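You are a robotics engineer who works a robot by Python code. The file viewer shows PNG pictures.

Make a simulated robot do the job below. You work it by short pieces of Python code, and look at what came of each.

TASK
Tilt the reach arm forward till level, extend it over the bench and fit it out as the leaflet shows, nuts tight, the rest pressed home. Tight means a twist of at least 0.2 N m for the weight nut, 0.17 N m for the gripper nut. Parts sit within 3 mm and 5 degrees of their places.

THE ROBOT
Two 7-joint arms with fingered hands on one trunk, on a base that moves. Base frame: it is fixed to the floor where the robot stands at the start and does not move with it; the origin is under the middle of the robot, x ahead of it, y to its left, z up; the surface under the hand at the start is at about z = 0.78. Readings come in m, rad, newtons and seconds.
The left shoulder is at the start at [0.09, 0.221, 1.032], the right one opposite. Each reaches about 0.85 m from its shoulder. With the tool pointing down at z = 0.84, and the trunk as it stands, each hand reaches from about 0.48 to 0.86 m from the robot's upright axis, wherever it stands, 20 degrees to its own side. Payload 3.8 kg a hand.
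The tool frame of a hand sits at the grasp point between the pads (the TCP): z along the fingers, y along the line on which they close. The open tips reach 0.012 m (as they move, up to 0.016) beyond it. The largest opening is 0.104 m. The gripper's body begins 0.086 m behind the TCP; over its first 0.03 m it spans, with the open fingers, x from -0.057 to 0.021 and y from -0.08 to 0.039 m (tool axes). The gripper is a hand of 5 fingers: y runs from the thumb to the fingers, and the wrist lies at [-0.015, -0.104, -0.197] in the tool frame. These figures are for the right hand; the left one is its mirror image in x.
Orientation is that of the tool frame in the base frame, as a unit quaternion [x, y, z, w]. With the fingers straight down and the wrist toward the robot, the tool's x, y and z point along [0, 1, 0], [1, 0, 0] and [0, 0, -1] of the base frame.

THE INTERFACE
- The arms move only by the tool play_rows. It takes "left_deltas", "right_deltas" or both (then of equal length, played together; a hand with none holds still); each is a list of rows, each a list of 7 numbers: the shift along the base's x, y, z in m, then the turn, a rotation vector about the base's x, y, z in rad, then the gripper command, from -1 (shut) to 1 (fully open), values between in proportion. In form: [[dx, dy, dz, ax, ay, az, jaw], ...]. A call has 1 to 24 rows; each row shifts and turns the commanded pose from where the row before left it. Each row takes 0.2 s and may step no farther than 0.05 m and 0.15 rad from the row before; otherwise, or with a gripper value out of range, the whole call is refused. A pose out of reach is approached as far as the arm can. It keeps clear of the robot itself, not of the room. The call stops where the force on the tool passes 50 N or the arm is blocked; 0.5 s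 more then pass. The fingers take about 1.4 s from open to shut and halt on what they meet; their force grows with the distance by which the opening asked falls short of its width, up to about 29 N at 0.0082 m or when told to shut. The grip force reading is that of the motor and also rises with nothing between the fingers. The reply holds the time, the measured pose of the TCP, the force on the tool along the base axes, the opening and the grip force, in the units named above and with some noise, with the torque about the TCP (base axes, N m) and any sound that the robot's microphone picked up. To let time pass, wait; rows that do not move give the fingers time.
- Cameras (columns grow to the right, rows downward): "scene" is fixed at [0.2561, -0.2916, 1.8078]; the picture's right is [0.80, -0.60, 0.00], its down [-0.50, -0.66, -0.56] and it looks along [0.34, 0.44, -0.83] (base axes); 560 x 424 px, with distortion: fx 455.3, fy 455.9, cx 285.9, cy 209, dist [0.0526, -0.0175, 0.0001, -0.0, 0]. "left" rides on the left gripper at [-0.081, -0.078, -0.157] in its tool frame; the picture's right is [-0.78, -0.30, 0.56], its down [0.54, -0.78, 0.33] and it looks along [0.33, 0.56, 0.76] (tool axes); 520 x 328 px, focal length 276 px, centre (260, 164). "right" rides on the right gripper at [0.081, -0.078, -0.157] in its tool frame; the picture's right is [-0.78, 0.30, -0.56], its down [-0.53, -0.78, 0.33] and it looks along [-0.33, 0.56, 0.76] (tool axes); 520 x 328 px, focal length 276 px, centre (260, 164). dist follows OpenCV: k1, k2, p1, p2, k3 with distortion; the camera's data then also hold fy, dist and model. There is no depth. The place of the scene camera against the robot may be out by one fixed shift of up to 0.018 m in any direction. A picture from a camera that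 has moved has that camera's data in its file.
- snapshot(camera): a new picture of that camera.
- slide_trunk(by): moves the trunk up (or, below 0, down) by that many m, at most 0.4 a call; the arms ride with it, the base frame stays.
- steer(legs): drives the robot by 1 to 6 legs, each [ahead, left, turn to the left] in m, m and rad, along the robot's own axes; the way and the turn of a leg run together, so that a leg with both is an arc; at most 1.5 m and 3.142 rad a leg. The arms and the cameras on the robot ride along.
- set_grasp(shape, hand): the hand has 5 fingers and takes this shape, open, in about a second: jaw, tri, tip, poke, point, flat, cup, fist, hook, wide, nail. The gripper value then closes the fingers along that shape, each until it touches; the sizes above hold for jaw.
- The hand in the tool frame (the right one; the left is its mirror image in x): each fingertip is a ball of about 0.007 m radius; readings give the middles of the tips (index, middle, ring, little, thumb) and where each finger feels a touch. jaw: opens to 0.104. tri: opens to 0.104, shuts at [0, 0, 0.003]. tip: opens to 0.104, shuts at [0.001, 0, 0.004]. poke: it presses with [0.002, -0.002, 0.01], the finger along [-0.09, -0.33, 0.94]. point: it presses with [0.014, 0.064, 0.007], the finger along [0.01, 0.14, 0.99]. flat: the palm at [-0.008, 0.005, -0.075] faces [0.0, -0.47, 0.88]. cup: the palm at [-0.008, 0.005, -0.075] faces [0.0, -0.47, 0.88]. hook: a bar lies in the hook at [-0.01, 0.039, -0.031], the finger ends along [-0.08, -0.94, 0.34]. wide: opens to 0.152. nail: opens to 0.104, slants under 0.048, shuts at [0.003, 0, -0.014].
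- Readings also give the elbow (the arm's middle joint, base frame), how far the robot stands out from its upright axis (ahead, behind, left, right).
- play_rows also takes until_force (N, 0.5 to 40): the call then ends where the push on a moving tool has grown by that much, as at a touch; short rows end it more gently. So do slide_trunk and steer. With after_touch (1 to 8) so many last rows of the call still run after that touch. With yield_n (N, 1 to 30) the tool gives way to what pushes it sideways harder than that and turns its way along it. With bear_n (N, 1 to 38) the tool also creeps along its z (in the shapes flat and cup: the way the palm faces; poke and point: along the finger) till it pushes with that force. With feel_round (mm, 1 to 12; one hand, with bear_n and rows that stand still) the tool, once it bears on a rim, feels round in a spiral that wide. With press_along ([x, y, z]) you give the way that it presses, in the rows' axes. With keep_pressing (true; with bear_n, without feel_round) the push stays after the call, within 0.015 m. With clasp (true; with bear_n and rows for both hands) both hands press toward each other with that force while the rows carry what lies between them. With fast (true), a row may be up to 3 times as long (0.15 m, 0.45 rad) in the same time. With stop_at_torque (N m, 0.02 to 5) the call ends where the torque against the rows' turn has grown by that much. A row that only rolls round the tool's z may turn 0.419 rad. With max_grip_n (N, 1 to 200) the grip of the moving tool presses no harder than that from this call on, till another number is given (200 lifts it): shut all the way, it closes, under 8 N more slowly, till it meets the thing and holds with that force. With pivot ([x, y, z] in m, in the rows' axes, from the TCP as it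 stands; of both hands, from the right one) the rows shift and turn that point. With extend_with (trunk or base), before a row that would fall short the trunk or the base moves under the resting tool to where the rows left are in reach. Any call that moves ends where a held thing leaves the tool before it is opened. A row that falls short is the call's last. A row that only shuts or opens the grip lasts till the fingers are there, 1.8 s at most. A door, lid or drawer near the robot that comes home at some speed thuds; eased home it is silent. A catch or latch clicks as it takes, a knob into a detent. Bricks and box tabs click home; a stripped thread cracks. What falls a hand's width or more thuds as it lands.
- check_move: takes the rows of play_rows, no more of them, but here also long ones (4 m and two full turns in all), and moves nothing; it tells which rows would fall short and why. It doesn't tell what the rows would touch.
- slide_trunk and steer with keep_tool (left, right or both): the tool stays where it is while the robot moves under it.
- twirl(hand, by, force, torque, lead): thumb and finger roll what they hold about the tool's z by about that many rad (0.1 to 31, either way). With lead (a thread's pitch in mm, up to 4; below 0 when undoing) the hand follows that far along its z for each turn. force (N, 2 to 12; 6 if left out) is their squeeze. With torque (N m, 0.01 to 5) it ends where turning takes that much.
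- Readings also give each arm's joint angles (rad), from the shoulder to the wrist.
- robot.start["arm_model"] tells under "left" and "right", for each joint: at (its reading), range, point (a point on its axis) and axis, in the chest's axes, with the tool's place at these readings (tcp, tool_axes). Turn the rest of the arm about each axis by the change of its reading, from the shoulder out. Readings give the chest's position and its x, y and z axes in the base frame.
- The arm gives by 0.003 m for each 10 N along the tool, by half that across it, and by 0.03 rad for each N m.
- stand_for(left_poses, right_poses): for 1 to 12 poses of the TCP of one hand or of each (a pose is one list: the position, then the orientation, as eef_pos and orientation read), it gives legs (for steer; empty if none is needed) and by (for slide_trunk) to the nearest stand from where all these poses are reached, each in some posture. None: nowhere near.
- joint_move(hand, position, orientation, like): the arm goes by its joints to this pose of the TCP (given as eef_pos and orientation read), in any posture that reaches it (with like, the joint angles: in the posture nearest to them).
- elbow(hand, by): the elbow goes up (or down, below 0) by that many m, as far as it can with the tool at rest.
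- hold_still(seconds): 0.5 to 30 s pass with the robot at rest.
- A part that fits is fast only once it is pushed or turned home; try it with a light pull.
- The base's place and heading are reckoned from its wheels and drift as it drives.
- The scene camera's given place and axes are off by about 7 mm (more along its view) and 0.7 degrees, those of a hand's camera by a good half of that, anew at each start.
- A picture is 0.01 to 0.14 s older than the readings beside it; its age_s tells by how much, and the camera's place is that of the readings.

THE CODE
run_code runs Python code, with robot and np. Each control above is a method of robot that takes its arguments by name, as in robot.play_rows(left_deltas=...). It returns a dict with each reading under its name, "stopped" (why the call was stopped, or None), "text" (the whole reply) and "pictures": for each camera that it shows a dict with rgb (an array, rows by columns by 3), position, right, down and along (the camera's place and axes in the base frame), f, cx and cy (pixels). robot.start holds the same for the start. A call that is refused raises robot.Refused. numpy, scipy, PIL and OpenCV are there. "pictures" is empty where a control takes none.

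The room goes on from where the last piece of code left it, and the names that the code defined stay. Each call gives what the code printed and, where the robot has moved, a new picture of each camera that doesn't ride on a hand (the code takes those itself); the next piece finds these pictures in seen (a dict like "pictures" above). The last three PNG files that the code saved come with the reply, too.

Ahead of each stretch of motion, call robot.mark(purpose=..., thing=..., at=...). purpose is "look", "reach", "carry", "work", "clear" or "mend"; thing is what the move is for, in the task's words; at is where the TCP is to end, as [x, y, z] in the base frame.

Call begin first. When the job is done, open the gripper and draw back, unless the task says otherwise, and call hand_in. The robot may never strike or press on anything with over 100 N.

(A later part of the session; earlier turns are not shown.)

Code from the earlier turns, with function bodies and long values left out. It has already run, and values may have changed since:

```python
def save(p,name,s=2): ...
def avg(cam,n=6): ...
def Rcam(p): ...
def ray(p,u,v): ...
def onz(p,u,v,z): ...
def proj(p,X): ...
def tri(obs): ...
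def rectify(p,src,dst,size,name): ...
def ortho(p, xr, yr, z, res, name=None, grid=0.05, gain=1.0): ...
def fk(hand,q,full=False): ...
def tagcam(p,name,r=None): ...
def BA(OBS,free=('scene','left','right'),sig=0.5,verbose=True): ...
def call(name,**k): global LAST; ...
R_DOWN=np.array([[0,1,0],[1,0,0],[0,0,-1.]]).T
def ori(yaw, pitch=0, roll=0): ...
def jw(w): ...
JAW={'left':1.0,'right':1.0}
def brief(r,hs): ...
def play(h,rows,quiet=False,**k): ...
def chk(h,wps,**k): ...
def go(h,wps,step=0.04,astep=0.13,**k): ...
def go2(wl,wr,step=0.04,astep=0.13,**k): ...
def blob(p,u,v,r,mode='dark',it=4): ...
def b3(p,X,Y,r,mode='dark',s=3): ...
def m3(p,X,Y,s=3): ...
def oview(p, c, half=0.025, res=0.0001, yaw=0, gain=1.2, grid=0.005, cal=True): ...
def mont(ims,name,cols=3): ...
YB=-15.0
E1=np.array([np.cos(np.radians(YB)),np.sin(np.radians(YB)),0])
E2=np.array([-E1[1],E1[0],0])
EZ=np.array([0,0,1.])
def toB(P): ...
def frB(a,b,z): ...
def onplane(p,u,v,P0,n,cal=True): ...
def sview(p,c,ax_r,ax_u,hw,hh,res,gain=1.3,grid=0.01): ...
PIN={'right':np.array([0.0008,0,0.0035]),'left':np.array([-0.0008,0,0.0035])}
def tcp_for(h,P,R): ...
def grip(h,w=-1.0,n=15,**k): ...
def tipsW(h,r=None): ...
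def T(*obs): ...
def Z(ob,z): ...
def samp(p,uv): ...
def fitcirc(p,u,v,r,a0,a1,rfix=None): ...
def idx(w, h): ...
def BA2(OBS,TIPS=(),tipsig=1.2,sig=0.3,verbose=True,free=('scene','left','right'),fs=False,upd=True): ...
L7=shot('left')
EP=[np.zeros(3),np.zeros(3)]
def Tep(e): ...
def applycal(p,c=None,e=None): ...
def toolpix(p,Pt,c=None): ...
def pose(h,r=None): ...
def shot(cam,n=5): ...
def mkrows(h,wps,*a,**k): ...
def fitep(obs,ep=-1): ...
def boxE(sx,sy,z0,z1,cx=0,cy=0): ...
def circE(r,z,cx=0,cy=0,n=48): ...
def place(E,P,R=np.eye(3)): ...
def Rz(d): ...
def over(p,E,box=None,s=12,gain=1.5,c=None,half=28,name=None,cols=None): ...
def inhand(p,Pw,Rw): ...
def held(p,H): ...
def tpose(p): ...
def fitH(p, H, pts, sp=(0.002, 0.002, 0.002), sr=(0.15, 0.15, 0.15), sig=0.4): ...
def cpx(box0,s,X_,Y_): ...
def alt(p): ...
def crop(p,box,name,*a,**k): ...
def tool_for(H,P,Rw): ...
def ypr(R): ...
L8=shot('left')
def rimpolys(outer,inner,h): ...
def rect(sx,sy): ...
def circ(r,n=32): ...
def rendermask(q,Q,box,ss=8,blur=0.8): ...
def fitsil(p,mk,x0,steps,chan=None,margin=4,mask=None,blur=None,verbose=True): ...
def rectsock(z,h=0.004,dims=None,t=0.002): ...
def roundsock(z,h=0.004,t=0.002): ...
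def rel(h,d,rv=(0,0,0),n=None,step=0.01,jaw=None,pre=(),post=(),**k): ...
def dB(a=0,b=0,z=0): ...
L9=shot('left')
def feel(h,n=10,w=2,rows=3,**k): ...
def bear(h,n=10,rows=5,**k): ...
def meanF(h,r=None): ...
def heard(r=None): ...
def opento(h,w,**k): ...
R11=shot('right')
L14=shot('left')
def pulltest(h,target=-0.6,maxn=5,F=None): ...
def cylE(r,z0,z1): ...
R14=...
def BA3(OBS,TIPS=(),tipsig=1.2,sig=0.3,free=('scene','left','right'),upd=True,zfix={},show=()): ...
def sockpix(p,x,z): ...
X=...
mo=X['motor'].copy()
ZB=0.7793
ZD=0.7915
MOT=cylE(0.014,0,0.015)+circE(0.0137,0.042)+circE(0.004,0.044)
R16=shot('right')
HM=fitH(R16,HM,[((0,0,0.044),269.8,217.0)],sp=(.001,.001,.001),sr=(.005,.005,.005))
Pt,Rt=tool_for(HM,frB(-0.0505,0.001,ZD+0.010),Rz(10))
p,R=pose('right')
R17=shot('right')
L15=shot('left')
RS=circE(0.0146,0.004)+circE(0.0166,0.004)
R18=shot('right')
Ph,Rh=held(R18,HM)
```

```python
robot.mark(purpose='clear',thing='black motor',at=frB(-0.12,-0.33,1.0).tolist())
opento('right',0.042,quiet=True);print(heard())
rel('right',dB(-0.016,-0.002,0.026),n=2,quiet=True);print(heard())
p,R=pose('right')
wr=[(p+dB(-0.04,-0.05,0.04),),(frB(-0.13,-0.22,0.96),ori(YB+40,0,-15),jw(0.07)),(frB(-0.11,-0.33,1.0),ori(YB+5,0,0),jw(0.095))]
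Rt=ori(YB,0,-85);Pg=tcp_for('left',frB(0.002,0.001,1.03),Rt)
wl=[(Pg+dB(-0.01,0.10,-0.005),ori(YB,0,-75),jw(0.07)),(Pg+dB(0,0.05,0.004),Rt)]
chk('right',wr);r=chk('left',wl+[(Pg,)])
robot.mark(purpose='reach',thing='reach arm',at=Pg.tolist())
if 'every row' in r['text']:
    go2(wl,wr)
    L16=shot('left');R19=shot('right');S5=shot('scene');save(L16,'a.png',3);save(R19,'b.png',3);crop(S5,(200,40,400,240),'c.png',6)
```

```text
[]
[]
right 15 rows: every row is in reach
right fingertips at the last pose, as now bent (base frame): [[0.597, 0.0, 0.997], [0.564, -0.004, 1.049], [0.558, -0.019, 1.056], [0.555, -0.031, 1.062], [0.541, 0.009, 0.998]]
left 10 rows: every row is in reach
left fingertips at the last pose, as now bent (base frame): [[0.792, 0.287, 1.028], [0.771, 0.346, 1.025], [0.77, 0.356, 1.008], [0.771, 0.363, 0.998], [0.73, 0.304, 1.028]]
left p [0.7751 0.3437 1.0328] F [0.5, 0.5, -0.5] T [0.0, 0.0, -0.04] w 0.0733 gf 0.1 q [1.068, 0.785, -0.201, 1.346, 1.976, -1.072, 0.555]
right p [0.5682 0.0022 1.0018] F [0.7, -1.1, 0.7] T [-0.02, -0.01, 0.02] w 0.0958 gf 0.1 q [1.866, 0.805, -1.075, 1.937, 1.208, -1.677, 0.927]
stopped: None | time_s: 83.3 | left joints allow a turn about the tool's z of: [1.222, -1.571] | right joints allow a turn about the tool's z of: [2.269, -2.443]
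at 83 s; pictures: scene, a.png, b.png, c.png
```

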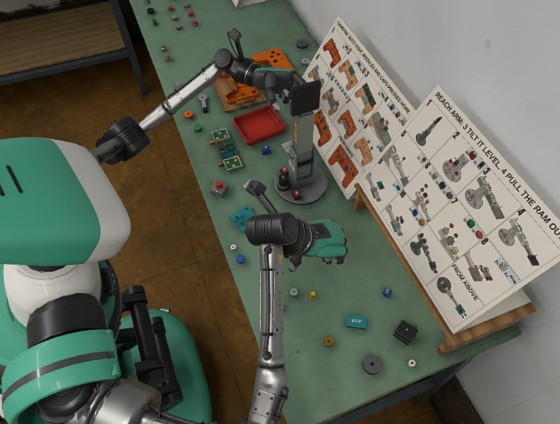

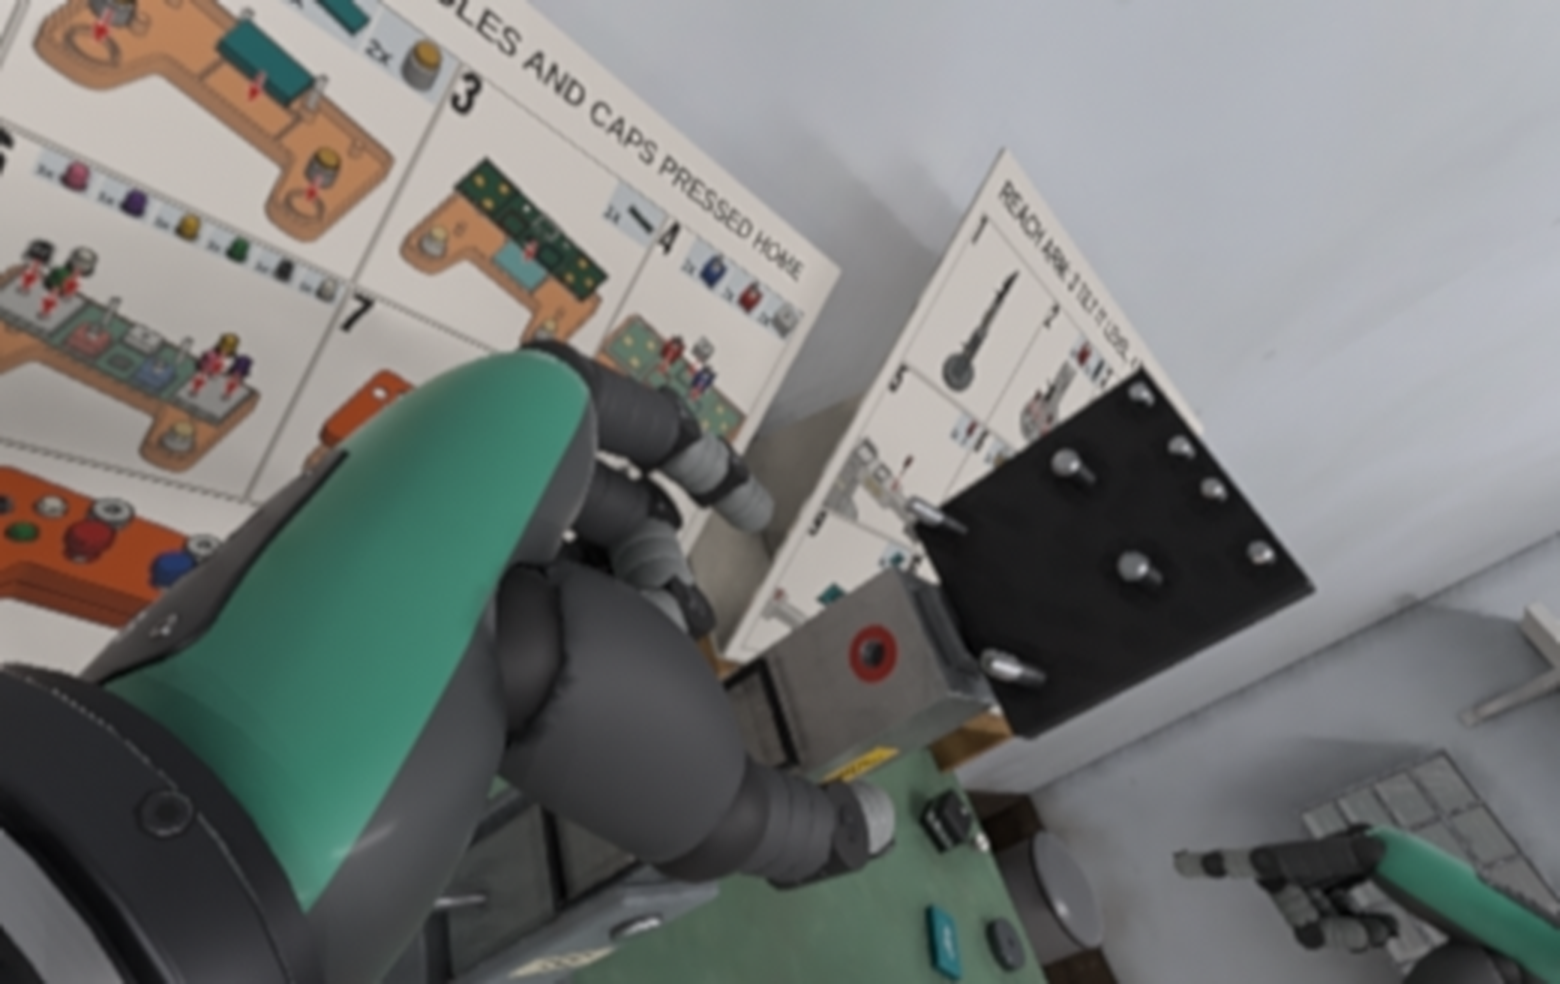

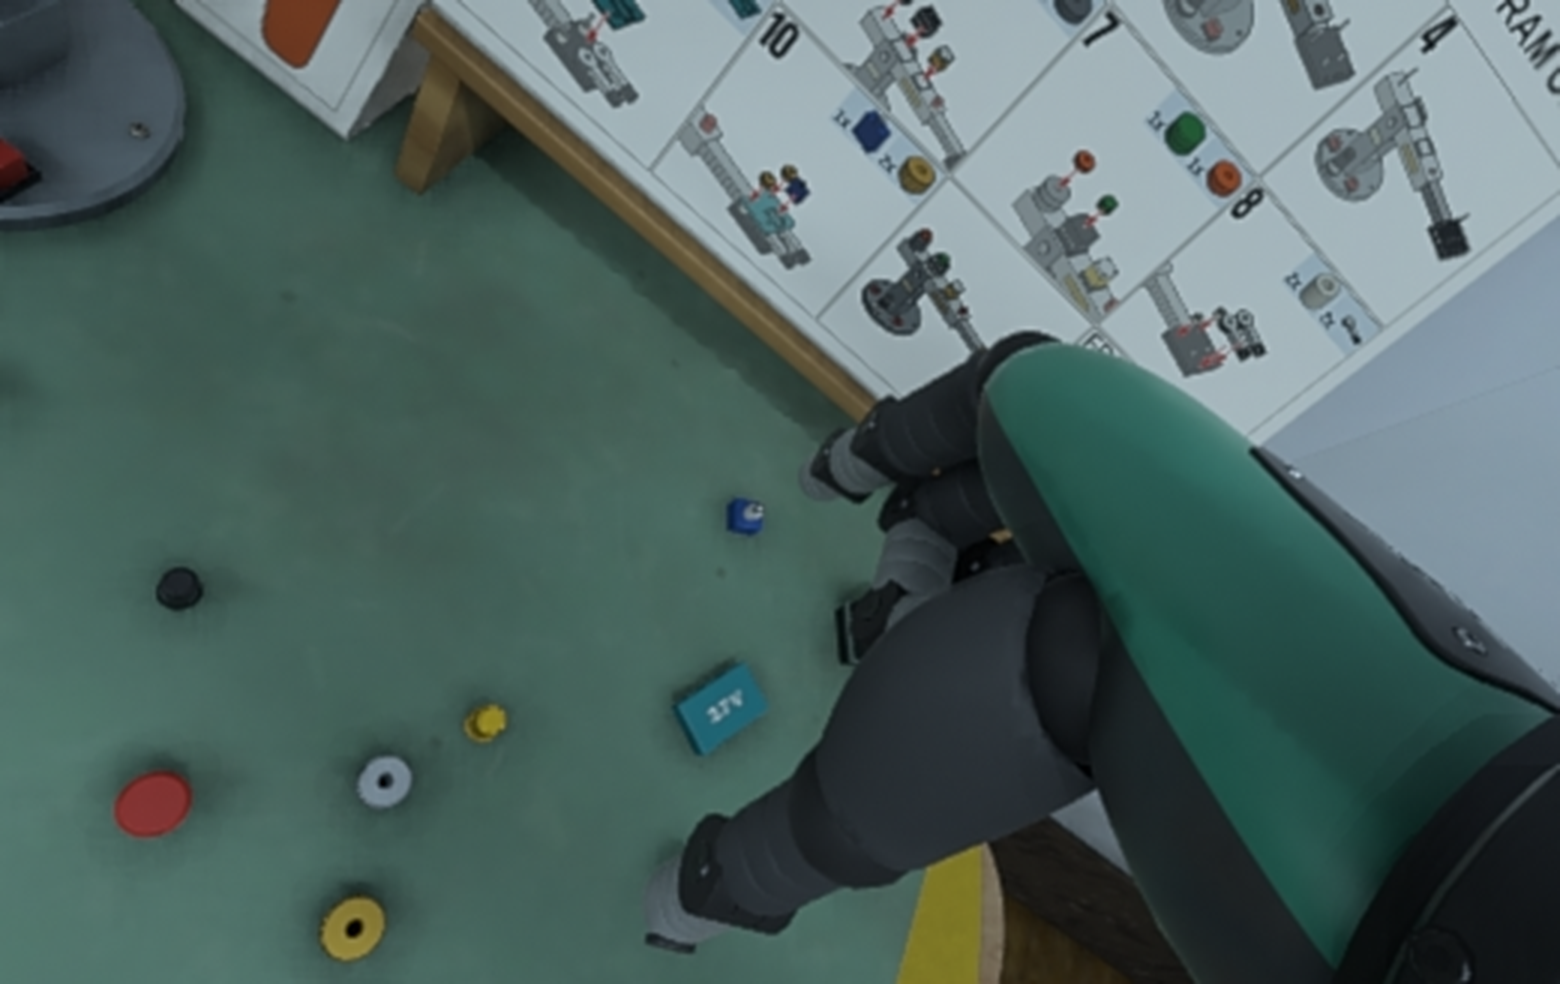

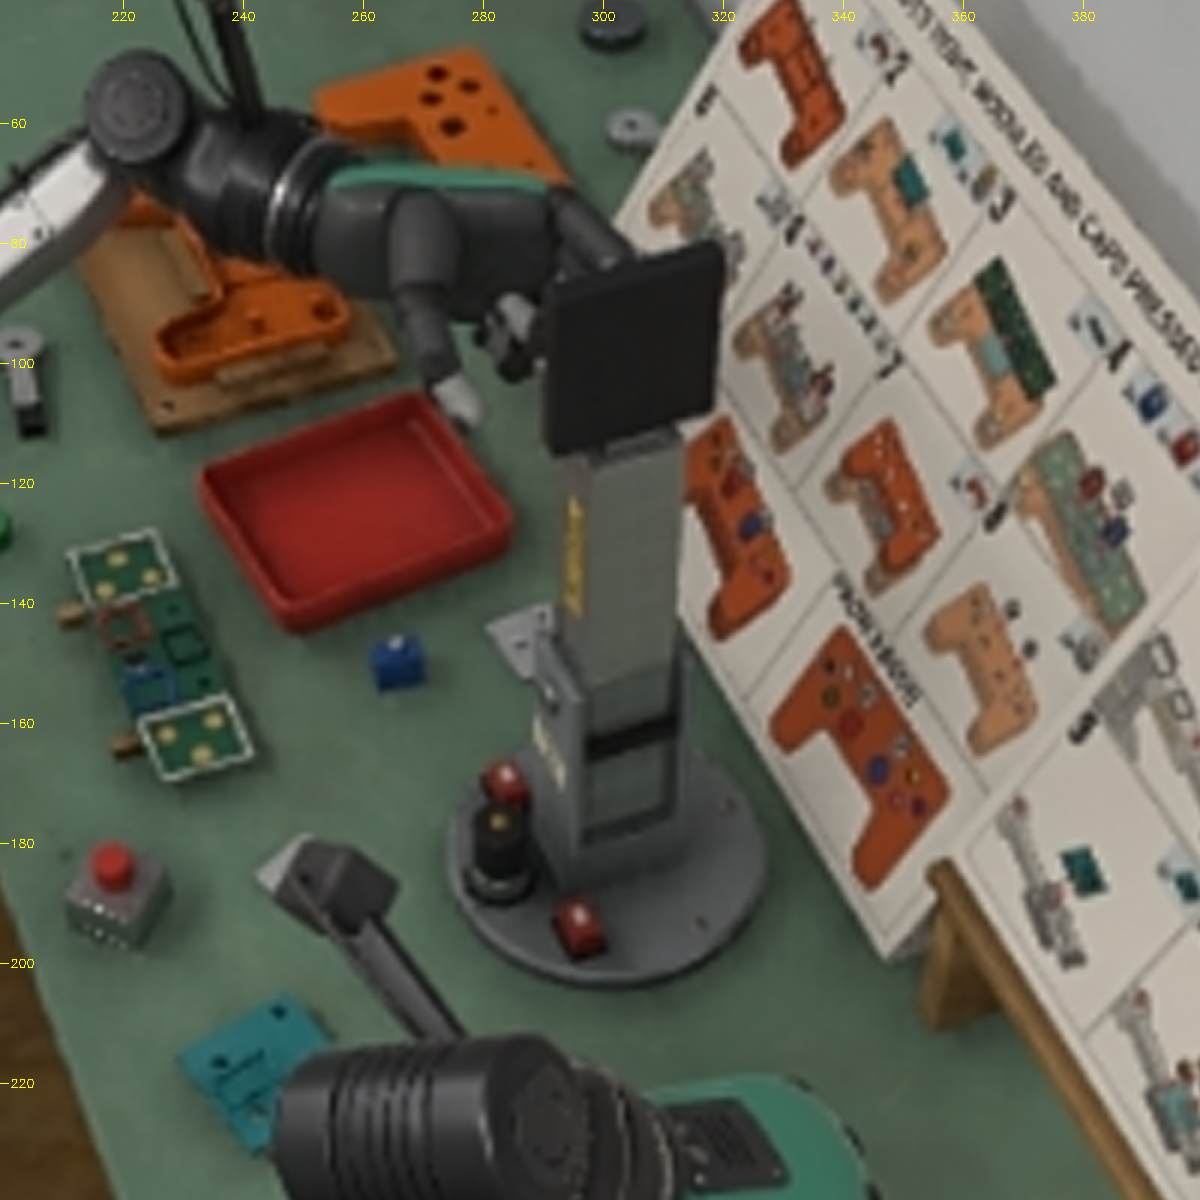

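```python
ph=onplane(L16,290.5,217,frB(0,0.016,1),E2);print(toB(ph))
for uv in [(297.5,189),(313,234)]: print(toB(onplane(L16,*uv,frB(0,0.016,1),E2)))
Pg=tcp_for('left',frB(toB(ph)[0],0.001,1.03),Rt)
go('left',[(Pg,Rt,jw(0.062))],step=0.02)
grip('left',n=20)
L17=shot('left');save(L17,'a.png',2);print(toB(tipsW('left')[[0,4]]))
```

```text
[0.00184509 0.016      1.03411596]
[0.01945782 0.016      1.0497871 ]
[-0.01922277  0.016       1.04628516]
left p [0.7626 0.2958 1.0291] F [0.0, 0.4, 0.0] T [0.01, 0.01, 0.02] w 0.0628 gf 0.0 q [1.042, 0.757, -0.264, 1.454, 1.927, -0.951, 0.62]
stopped: None | time_s: 84.6 | left joints allow a turn about the tool's z of: [1.396, -1.745]
left p [0.7622 0.2953 1.0299] F [1.7, -1.8, 1.3] T [-0.05, -0.04, 0.01] w 0.0329 gf 20.4 q [1.042, 0.757, -0.264, 1.454, 1.927, -0.951, 0.618]
stopped: None | time_s: 86.9 | left_mean force: [0.36, -0.24, 0.39] | left_touch: [[0.0007, 0.0203, 0.0045], -, -, -, [0.0003, -0.0199, 0.0026]] | right_mean force: [-0.14, -0.07, -0.12] | left joints allow a turn about the tool's z of: [1.396, -1.745]
[[ 2.55148152e-02 -3.54789837e-04  1.02828348e+00]
 [-2.30895914e-02  2.79247984e-04  1.02909567e+00]]
at 87 s; pictures: scene, a.png
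```

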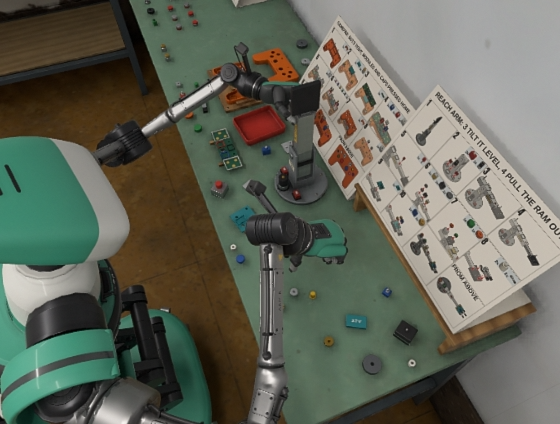

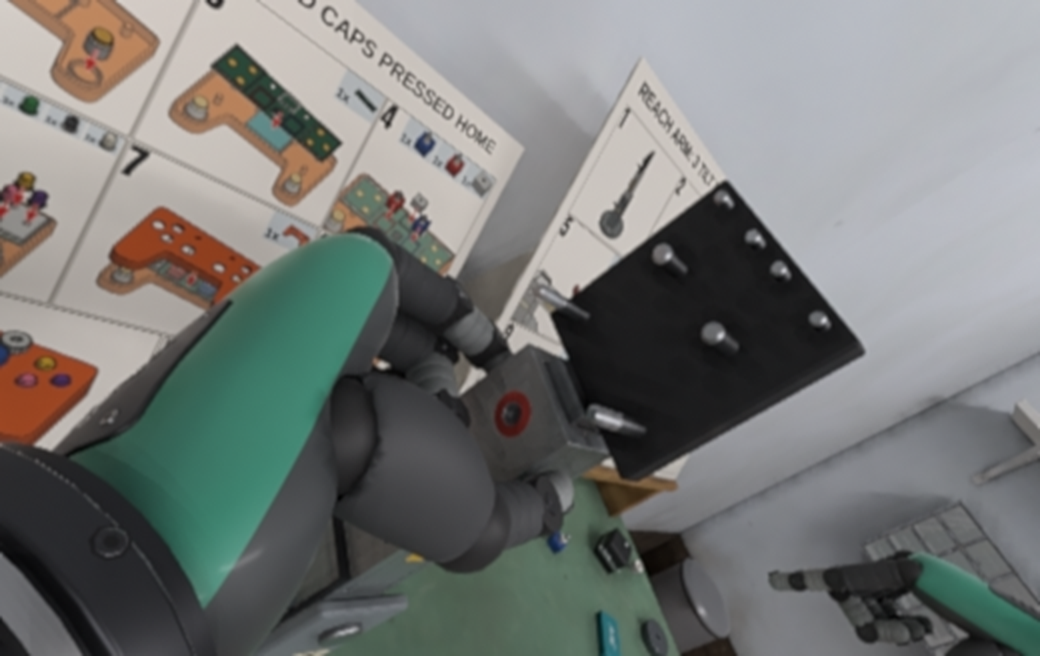

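```python
HG=frB(0.002,0.001,0.9115)
def arc(h,deg,n,ease=False,**k):
    Re,_=Tep(EP[-1]);p,R=pose(h);w=np.ones(n)
    if ease: w[-1]=0.5;w[-2]=0.8
    w=w/w.sum()
    rows=[[0,0,0]+[float(v) for v in Re.T@E1*np.radians(deg)*x]+[JAW[h]] for x in w]
    r=play(h,rows,pivot=[float(v) for v in Re.T@(HG-p)],**k)
    q=toB(pose(h)[0]+pose(h)[1]@PIN[h]);print('angle',np.degrees(np.arctan2(-(q[1]-0.001),q[2]-0.9115)),'radius',np.hypot(q[1]-0.001,q[2]-0.9115),'F(B)',np.round([np.array(r[h+'_wrist_force'])@v for v in (E1,E2,EZ)],1))
    return r
robot.mark(purpose='work',thing='tilt the reach arm forward till level',at=frB(0.002,-0.117,0.915).tolist())
arc('left',12,4,until_force=18);
```

```text
left p [0.7574 0.2747 1.0278] F [1.4, 5.2, 2.3] T [-0.04, -0.05, -0.09] w 0.0332 gf 19.9 q [1.162, 0.796, -0.386, 1.497, 1.761, -0.988, 0.707]
stopped: None | time_s: 88.4 | left_touch: [[0.0006, 0.02, 0.0042], -, -, -, [-0.0005, -0.0197, 0.0032]] | left joints allow a turn about the tool's z of: [1.571, -1.745]
angle 10.818070957544654 radius 0.1181559781743279 F(B) [0.  5.4 2.3]
at 88 s; pictures: scene
```

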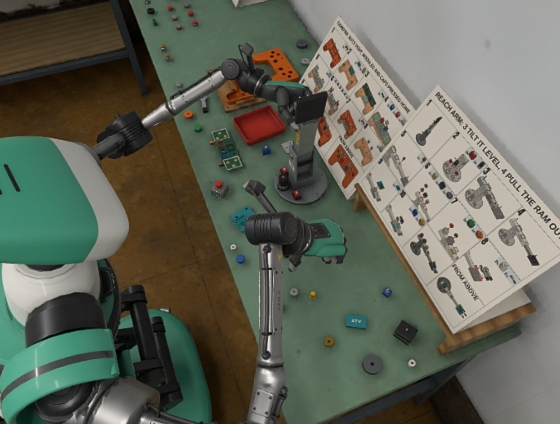

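```python
r=arc('left',70,14)
L18=shot('left')
if not r['stopped'] and np.linalg.norm(r['left_wrist_force'])<15:
    r=arc('left',16,8,until_force=9)
L19=shot('left');R20=shot('right');S6=shot('scene');save(L19,'a.png',2);save(R20,'b.png',3)
```

```text
left p [0.7312 0.179  0.9365] F [0.0, -0.3, 3.8] T [-0.01, 0.02, -0.01] w 0.0332 gf 20.1 q [1.71, 0.504, -1.089, 1.522, 0.92, -1.52, 0.878]
stopped: None | time_s: 91.6 | left_touch: [[0.0011, 0.0196, 0.0044], -, -, -, [0.0005, -0.02, 0.0032]] | left joints allow a turn about the tool's z of: [1.745, -1.571]
angle 79.72068698303003 radius 0.12076363552594149 F(B) [ 0.1 -0.3  3.8]
left p [0.7303 0.1755 0.9116] F [-0.4, 0.1, 2.4] T [-0.01, -0.01, -0.01] w 0.0329 gf 20.5 q [1.751, 0.405, -1.213, 1.468, 0.798, -1.618, 0.84]
stopped: stopped in row 8 (left hand): the force on the tool changed by as much as was asked; the commanded pose now lies on the row's line, as far along as the tool got | time_s: 93.9 | left_touch: [[0.0011, 0.0201, 0.0046], -, -, -, [0.0012, -0.0206, 0.0035]] | left joints allow a turn about the tool's z of: [1.745, -1.396] | stopped in row 8 (left hand): the force on the tool changed by as much as was asked; the commanded pose now lies on the row's line, as far along as the tool got
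angle 91.64305944626756 radius 0.12163221548811269 F(B) [-0.4 -0.   2.4]
at 94 s; pictures: scene, a.png, b.png
```

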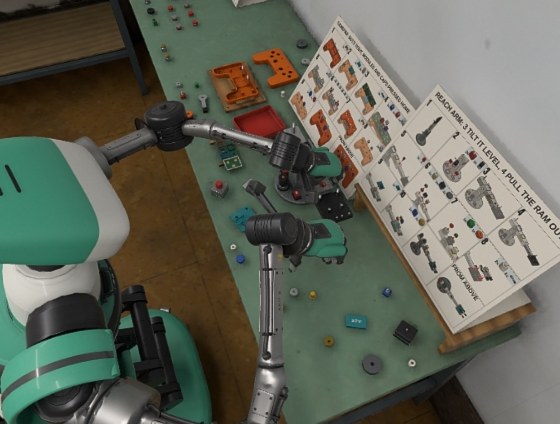

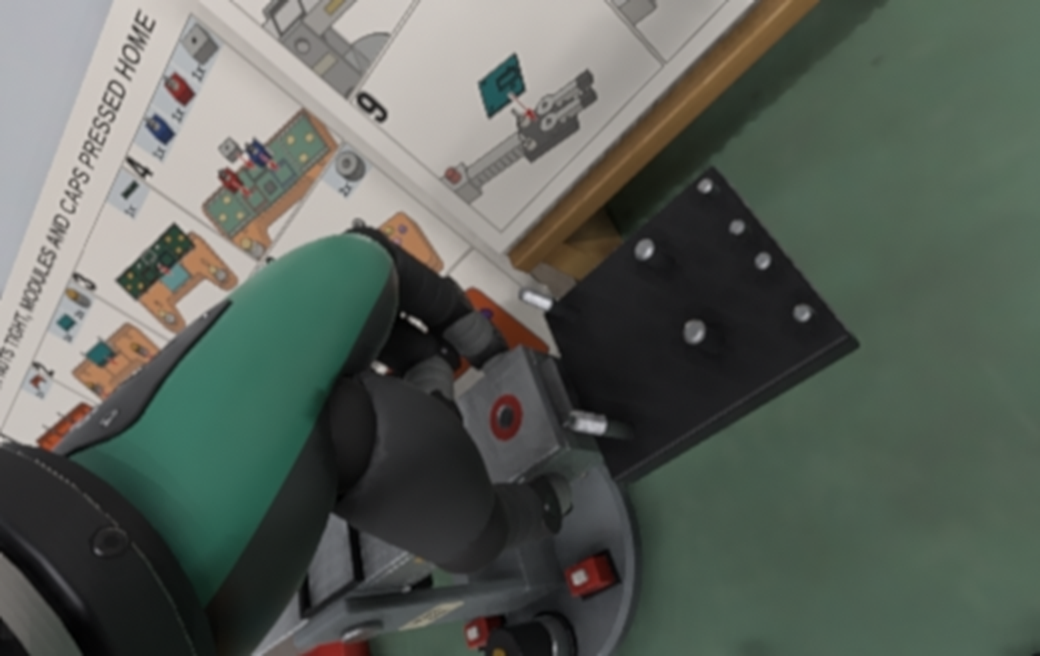

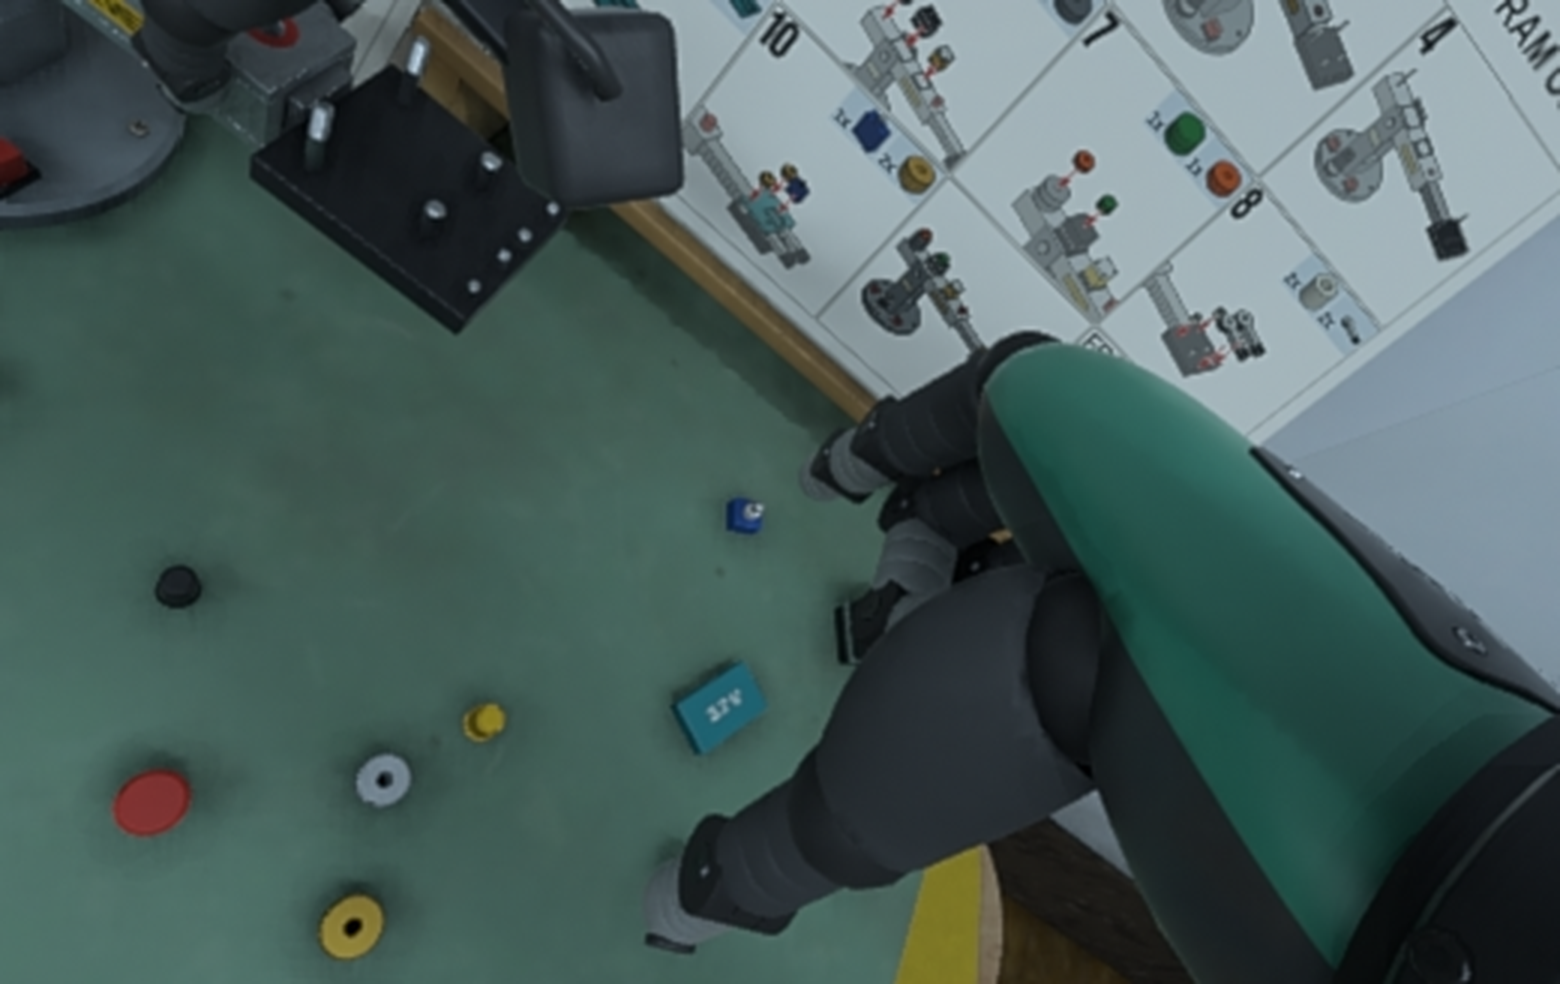

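```python
F={}
for n,(a,b) in {'pegB':((644,248),(491,160)),'pegF':((694,331),(436,209)),'g1':((705,185),(553,208)),'g2':((737,226),(525,235)),'g3':((762,260),(504,256)),'g4':((802,312),(474,286))}.items():
    print(n,end=' ');F[n]=T(b3(L19,*a,6,'bright',s=2),b3(R20,*b,4,'bright'))
print('corner');T(m3(L19,851,335,2),m3(R20,458,320));T(m3(L19,860,344,2),m3(R20,458,334))
T(b3(L19,505,416,12,'red',s=2),m3(R20,272,28))
crop(R20,(50,0,200,120),'a.png',9,gain=1.8);crop(L19,(220,70,440,260),'b.png',6,gain=1.8);
```

```text
pegB [0.724  0.1005 0.9251] [ 0.0152 -0.1946  0.9251] [[0.3, -0.1], [-0.1, -0.1]]
pegF [0.6954 0.109  0.9226] [-0.0146 -0.1937  0.9226] [[0.5, -0.2], [-0.2, -0.2]]
g1 [0.7344 0.0755 0.9092] [ 0.0317 -0.216   0.9092] [[0.1, -0.3], [-0.2, -0.0]]
g2 [0.7156 0.0806 0.9102] [ 0.0123 -0.216   0.9102] [[0.1, -0.1], [-0.1, -0.0]]
g3 [0.7004 0.0843 0.9135] [-0.0034 -0.2163  0.9135] [[0.2, -0.3], [-0.2, -0.1]]
g4 [0.6825 0.089  0.914 ] [-0.0219 -0.2164  0.914 ] [[0.5, -0.5], [-0.3, -0.2]]
corner
[0.6737 0.0876 0.9047] [-0.03   -0.22    0.9047] [[-1.4, 1.5], [1.0, 0.4]]
[0.6728 0.0868 0.8981] [-0.0306 -0.221   0.8981] [[0.3, -0.3], [-0.2, -0.1]]
[0.7288 0.1714 0.9237] [ 0.0015 -0.1248  0.9237] [[0.3, 0.1], [0.0, -0.3]]
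at 94 s; pictures: a.png, b.png
```

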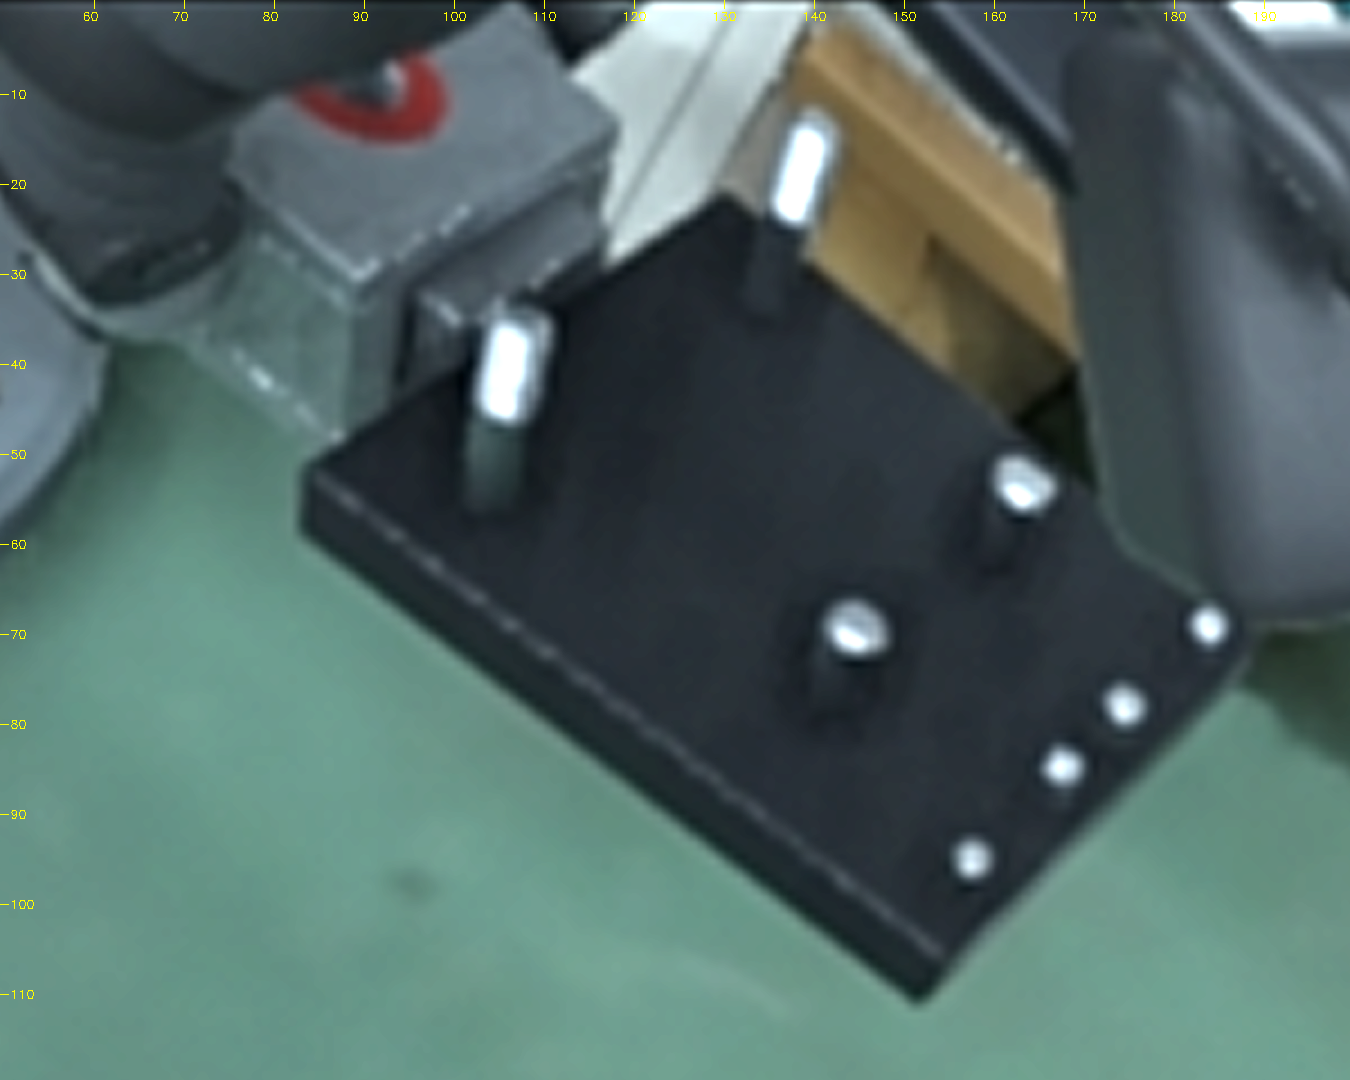

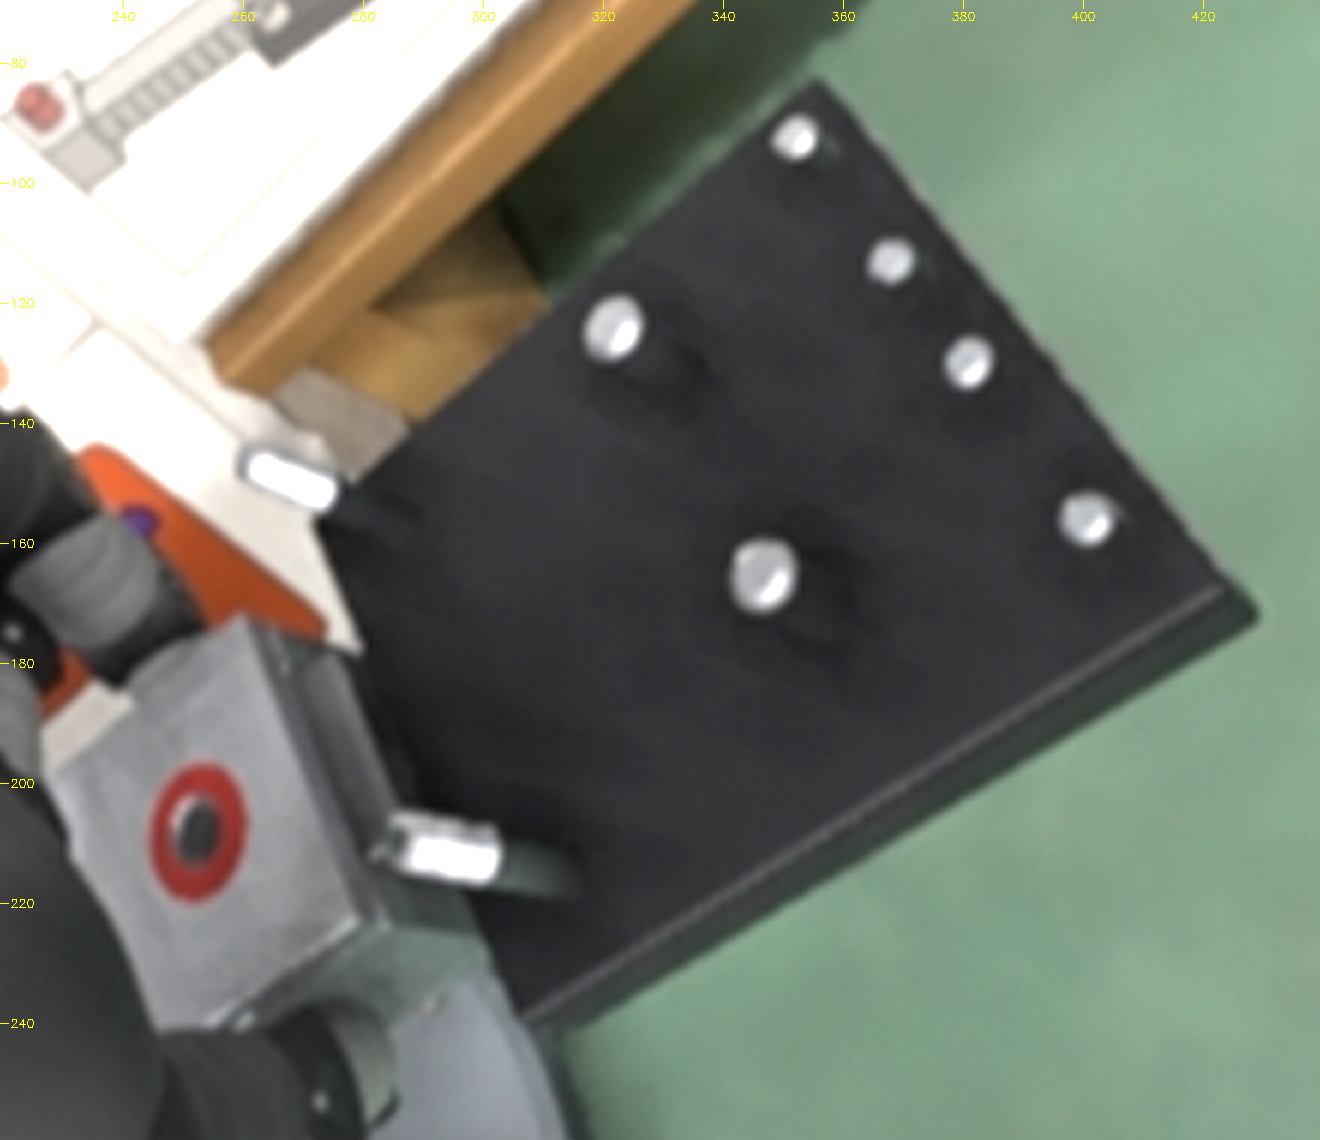

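```python
robot.mark(purpose='clear',thing='reach arm',at=frB(-0.2155,0.0587,0.87).tolist())
opento('left',0.062,quiet=True);print(heard())
p,R=pose('left')
pin=X['pin'].copy()
wl=[(p+dB(0,0.005,0.05),),(frB(-0.12,0.0,0.97),ori(YB,0,-5),jw(0.05)),(frB(-0.2155,0.0587,0.865),ori(YB,0,-10),jw(0.036))]
Rr=ori(YB,0,0);Pr=tcp_for('right',frB(0.002,-0.19,0.904),Rr)
wr=[(None,None,None),(Pr+dB(-0.04,-0.09,0.085),Rr,jw(0.092)),(Pr+dB(0,0,0.045),)]
chk('left',wl);chk('right',wr[1:]+[(Pr,),(Pr+dB(0,-0.12,0),)])
rel('left',dB(0,0.005,0.045),n=2,quiet=True)
robot.mark(purpose='reach',thing='ram of the reach arm',at=Pr.tolist())
go2(wl[1:],wr[1:],step=0.035)
L20=shot('left');R21=shot('right');S7=shot('scene');save(L20,'a.png',2);save(R21,'b.png',3)
```

```text
[]
left 11 rows: every row is in reach
left fingertips at the last pose, as now bent (base frame): [[0.603, 0.396, 0.86], [0.566, 0.423, 0.908], [0.568, 0.442, 0.914], [0.57, 0.453, 0.918], [0.527, 0.416, 0.861]]
right 10 rows: right hand would fall short: row 6 (row 6: the arm would meet the other arm; short by 0.012 m and 0.0 rad; another posture of the arm reaches the last pose; with extend_with the robot looks for a place from which the rows are in reach)
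right fingertips at the last pose, as now bent (base frame): [[0.734, -0.019, 0.904], [0.676, -0.013, 0.956], [0.669, -0.028, 0.963], [0.665, -0.039, 0.97], [0.629, 0.008, 0.905]]
left p [0.5675 0.4051 0.8651] F [0.1, -0.5, 0.5] T [0.0, 0.02, -0.01] w 0.035 gf 0.0 q [1.206, 1.721, -0.852, 2.454, 1.295, -0.99, 0.946]
right p [0.7126 0.107  0.9531] F [-0.3, 0.6, -0.8] T [0.02, 0.0, 0.0] w 0.0907 gf 0.1 q [1.887, 0.244, -1.26, 1.306, 0.963, -1.534, 0.979]
stopped: None | time_s: 99.2 | left joints allow a turn about the tool's z of: [3.84, -2.094] | right joints allow a turn about the tool's z of: [1.047, -1.571]
at 99 s; pictures: scene, a.png, b.png
```

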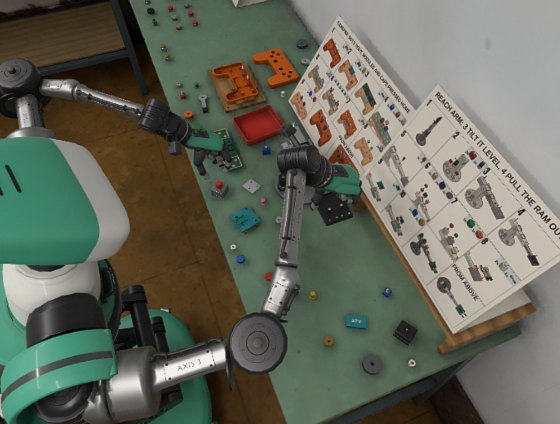

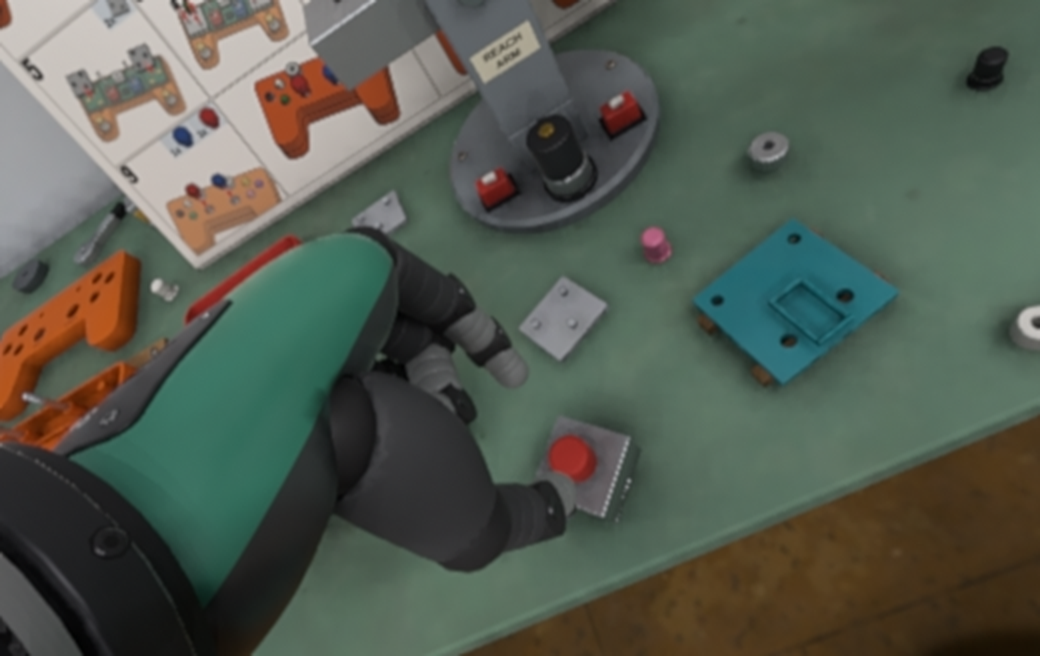

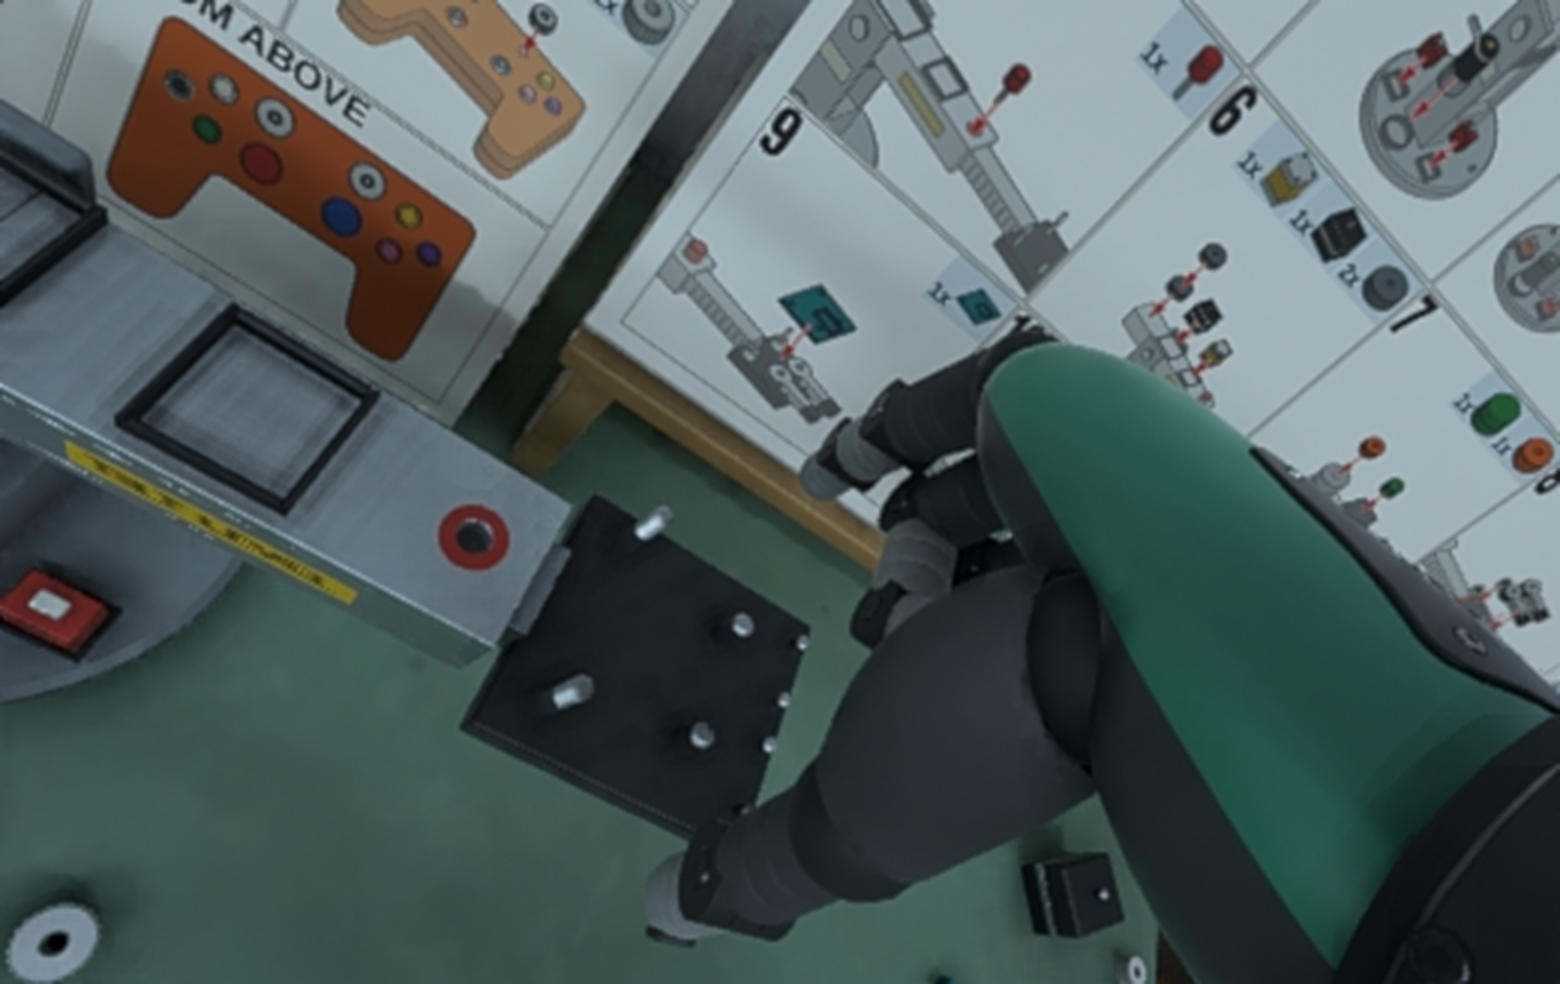

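```python
for n,(a,b,c) in {'pegB':((644,248),(491,160),(742,625)),'pegF':((694,331),(436,209),(702,735)),'g1':((705,185),(553,208),(802,642)),'g2':((737,226),(525,235),(784,700)),'g3':((762,260),(504,256),(769,745))}.items():
    print(n,end=' ');F[n]=T(b3(L19,*a,6,'bright',s=2),b3(R20,*b,4,'bright'),b3(R21,*c,4,'bright'))
print('hole');ph=T(b3(L19,505,416,14,'red',s=2),b3(R21,474,537,15,'red'))
print('corner rear front top');T(cpx((0,0),1,0,0) and (R20,84.3,51.5),m3(R21,468,719));T((R20,83,58.5),m3(R21,460,727))
print('corner rear back top');T((R20,129.7,21),m3(R21,595,494),(L19,271.5,156))
print('corner front back top');T(m3(R21,811,627),(L19,355.5,82.5))
print('stud tips');T((R20,107.3,35.6),m3(R21,583,686),(L19,286,208.5));T((R20,140.3,13.6),m3(R21,664,515),(L19,261.7,146.5))
mont([oview(R21,frB(0.002,-0.185,0.9055),0.05,0.00012,-15,2.2,0.01),oview(R21,frB(0.002,-0.09,0.9265),0.055,0.00013,-15,1.4,0.01)],'a.png')
crop(R21,(365,0,520,140),'b.png',9,gain=1.3);
```

```text
pegB [0.7265 0.1006 0.9222] [ 0.0177 -0.1938  0.9222] [[0.0, -0.6], [-0.2, -0.1], [-0.2, 0.2]]
pegF [0.696 0.109 0.922] [-0.014  -0.1936  0.922 ] [[0.2, -0.8], [-0.1, -0.3], [-0.5, 0.4]]
g1 [0.7294 0.0759 0.9154] [ 0.0268 -0.2169  0.9154] [[0.7, -0.4], [-0.0, -0.4], [-0.3, 0.1]]
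g2 [0.712  0.0807 0.9153] [ 0.0088 -0.2167  0.9153] [[0.7, -0.1], [0.2, -0.5], [-0.5, 0.2]]
g3 [0.6993 0.0843 0.9152] [-0.0044 -0.2166  0.9152] [[0.4, -0.3], [0.0, -0.3], [-0.3, 0.2]]
hole
[0.7308 0.1727 0.922 ] [ 0.0031 -0.123   0.922 ] [[-0.2, -0.4], [-0.3, 0.3]]
corner rear front top
[0.6941 0.1606 0.9071] [-0.0292 -0.1442  0.9071] [[0.0, -0.0], [-0.0, 0.0]]
[0.6932 0.1604 0.898 ] [-0.0301 -0.1447  0.898 ] [[0.6, -0.1], [-0.7, 0.4]]
corner rear back top
[0.7574 0.143  0.9086] [ 0.0365 -0.1449  0.9086] [[0.7, -0.4], [-0.7, 0.4], [0.2, 0.1]]
corner front back top
[0.7373 0.0696 0.9098] [ 0.0361 -0.2209  0.9098] [[-0.4, 0.4], [-0.3, -0.8]]
stud tips
[0.6997 0.1458 0.9366] [-0.0199 -0.1571  0.9366] [[0.5, -0.6], [-0.8, 0.5], [0.6, -0.0]]
[0.7442 0.1337 0.9367] [ 0.0261 -0.1573  0.9367] [[-0.0, -0.0], [-0.7, 0.6], [-0.4, -1.0]]
at 99 s; pictures: a.png, b.png
```

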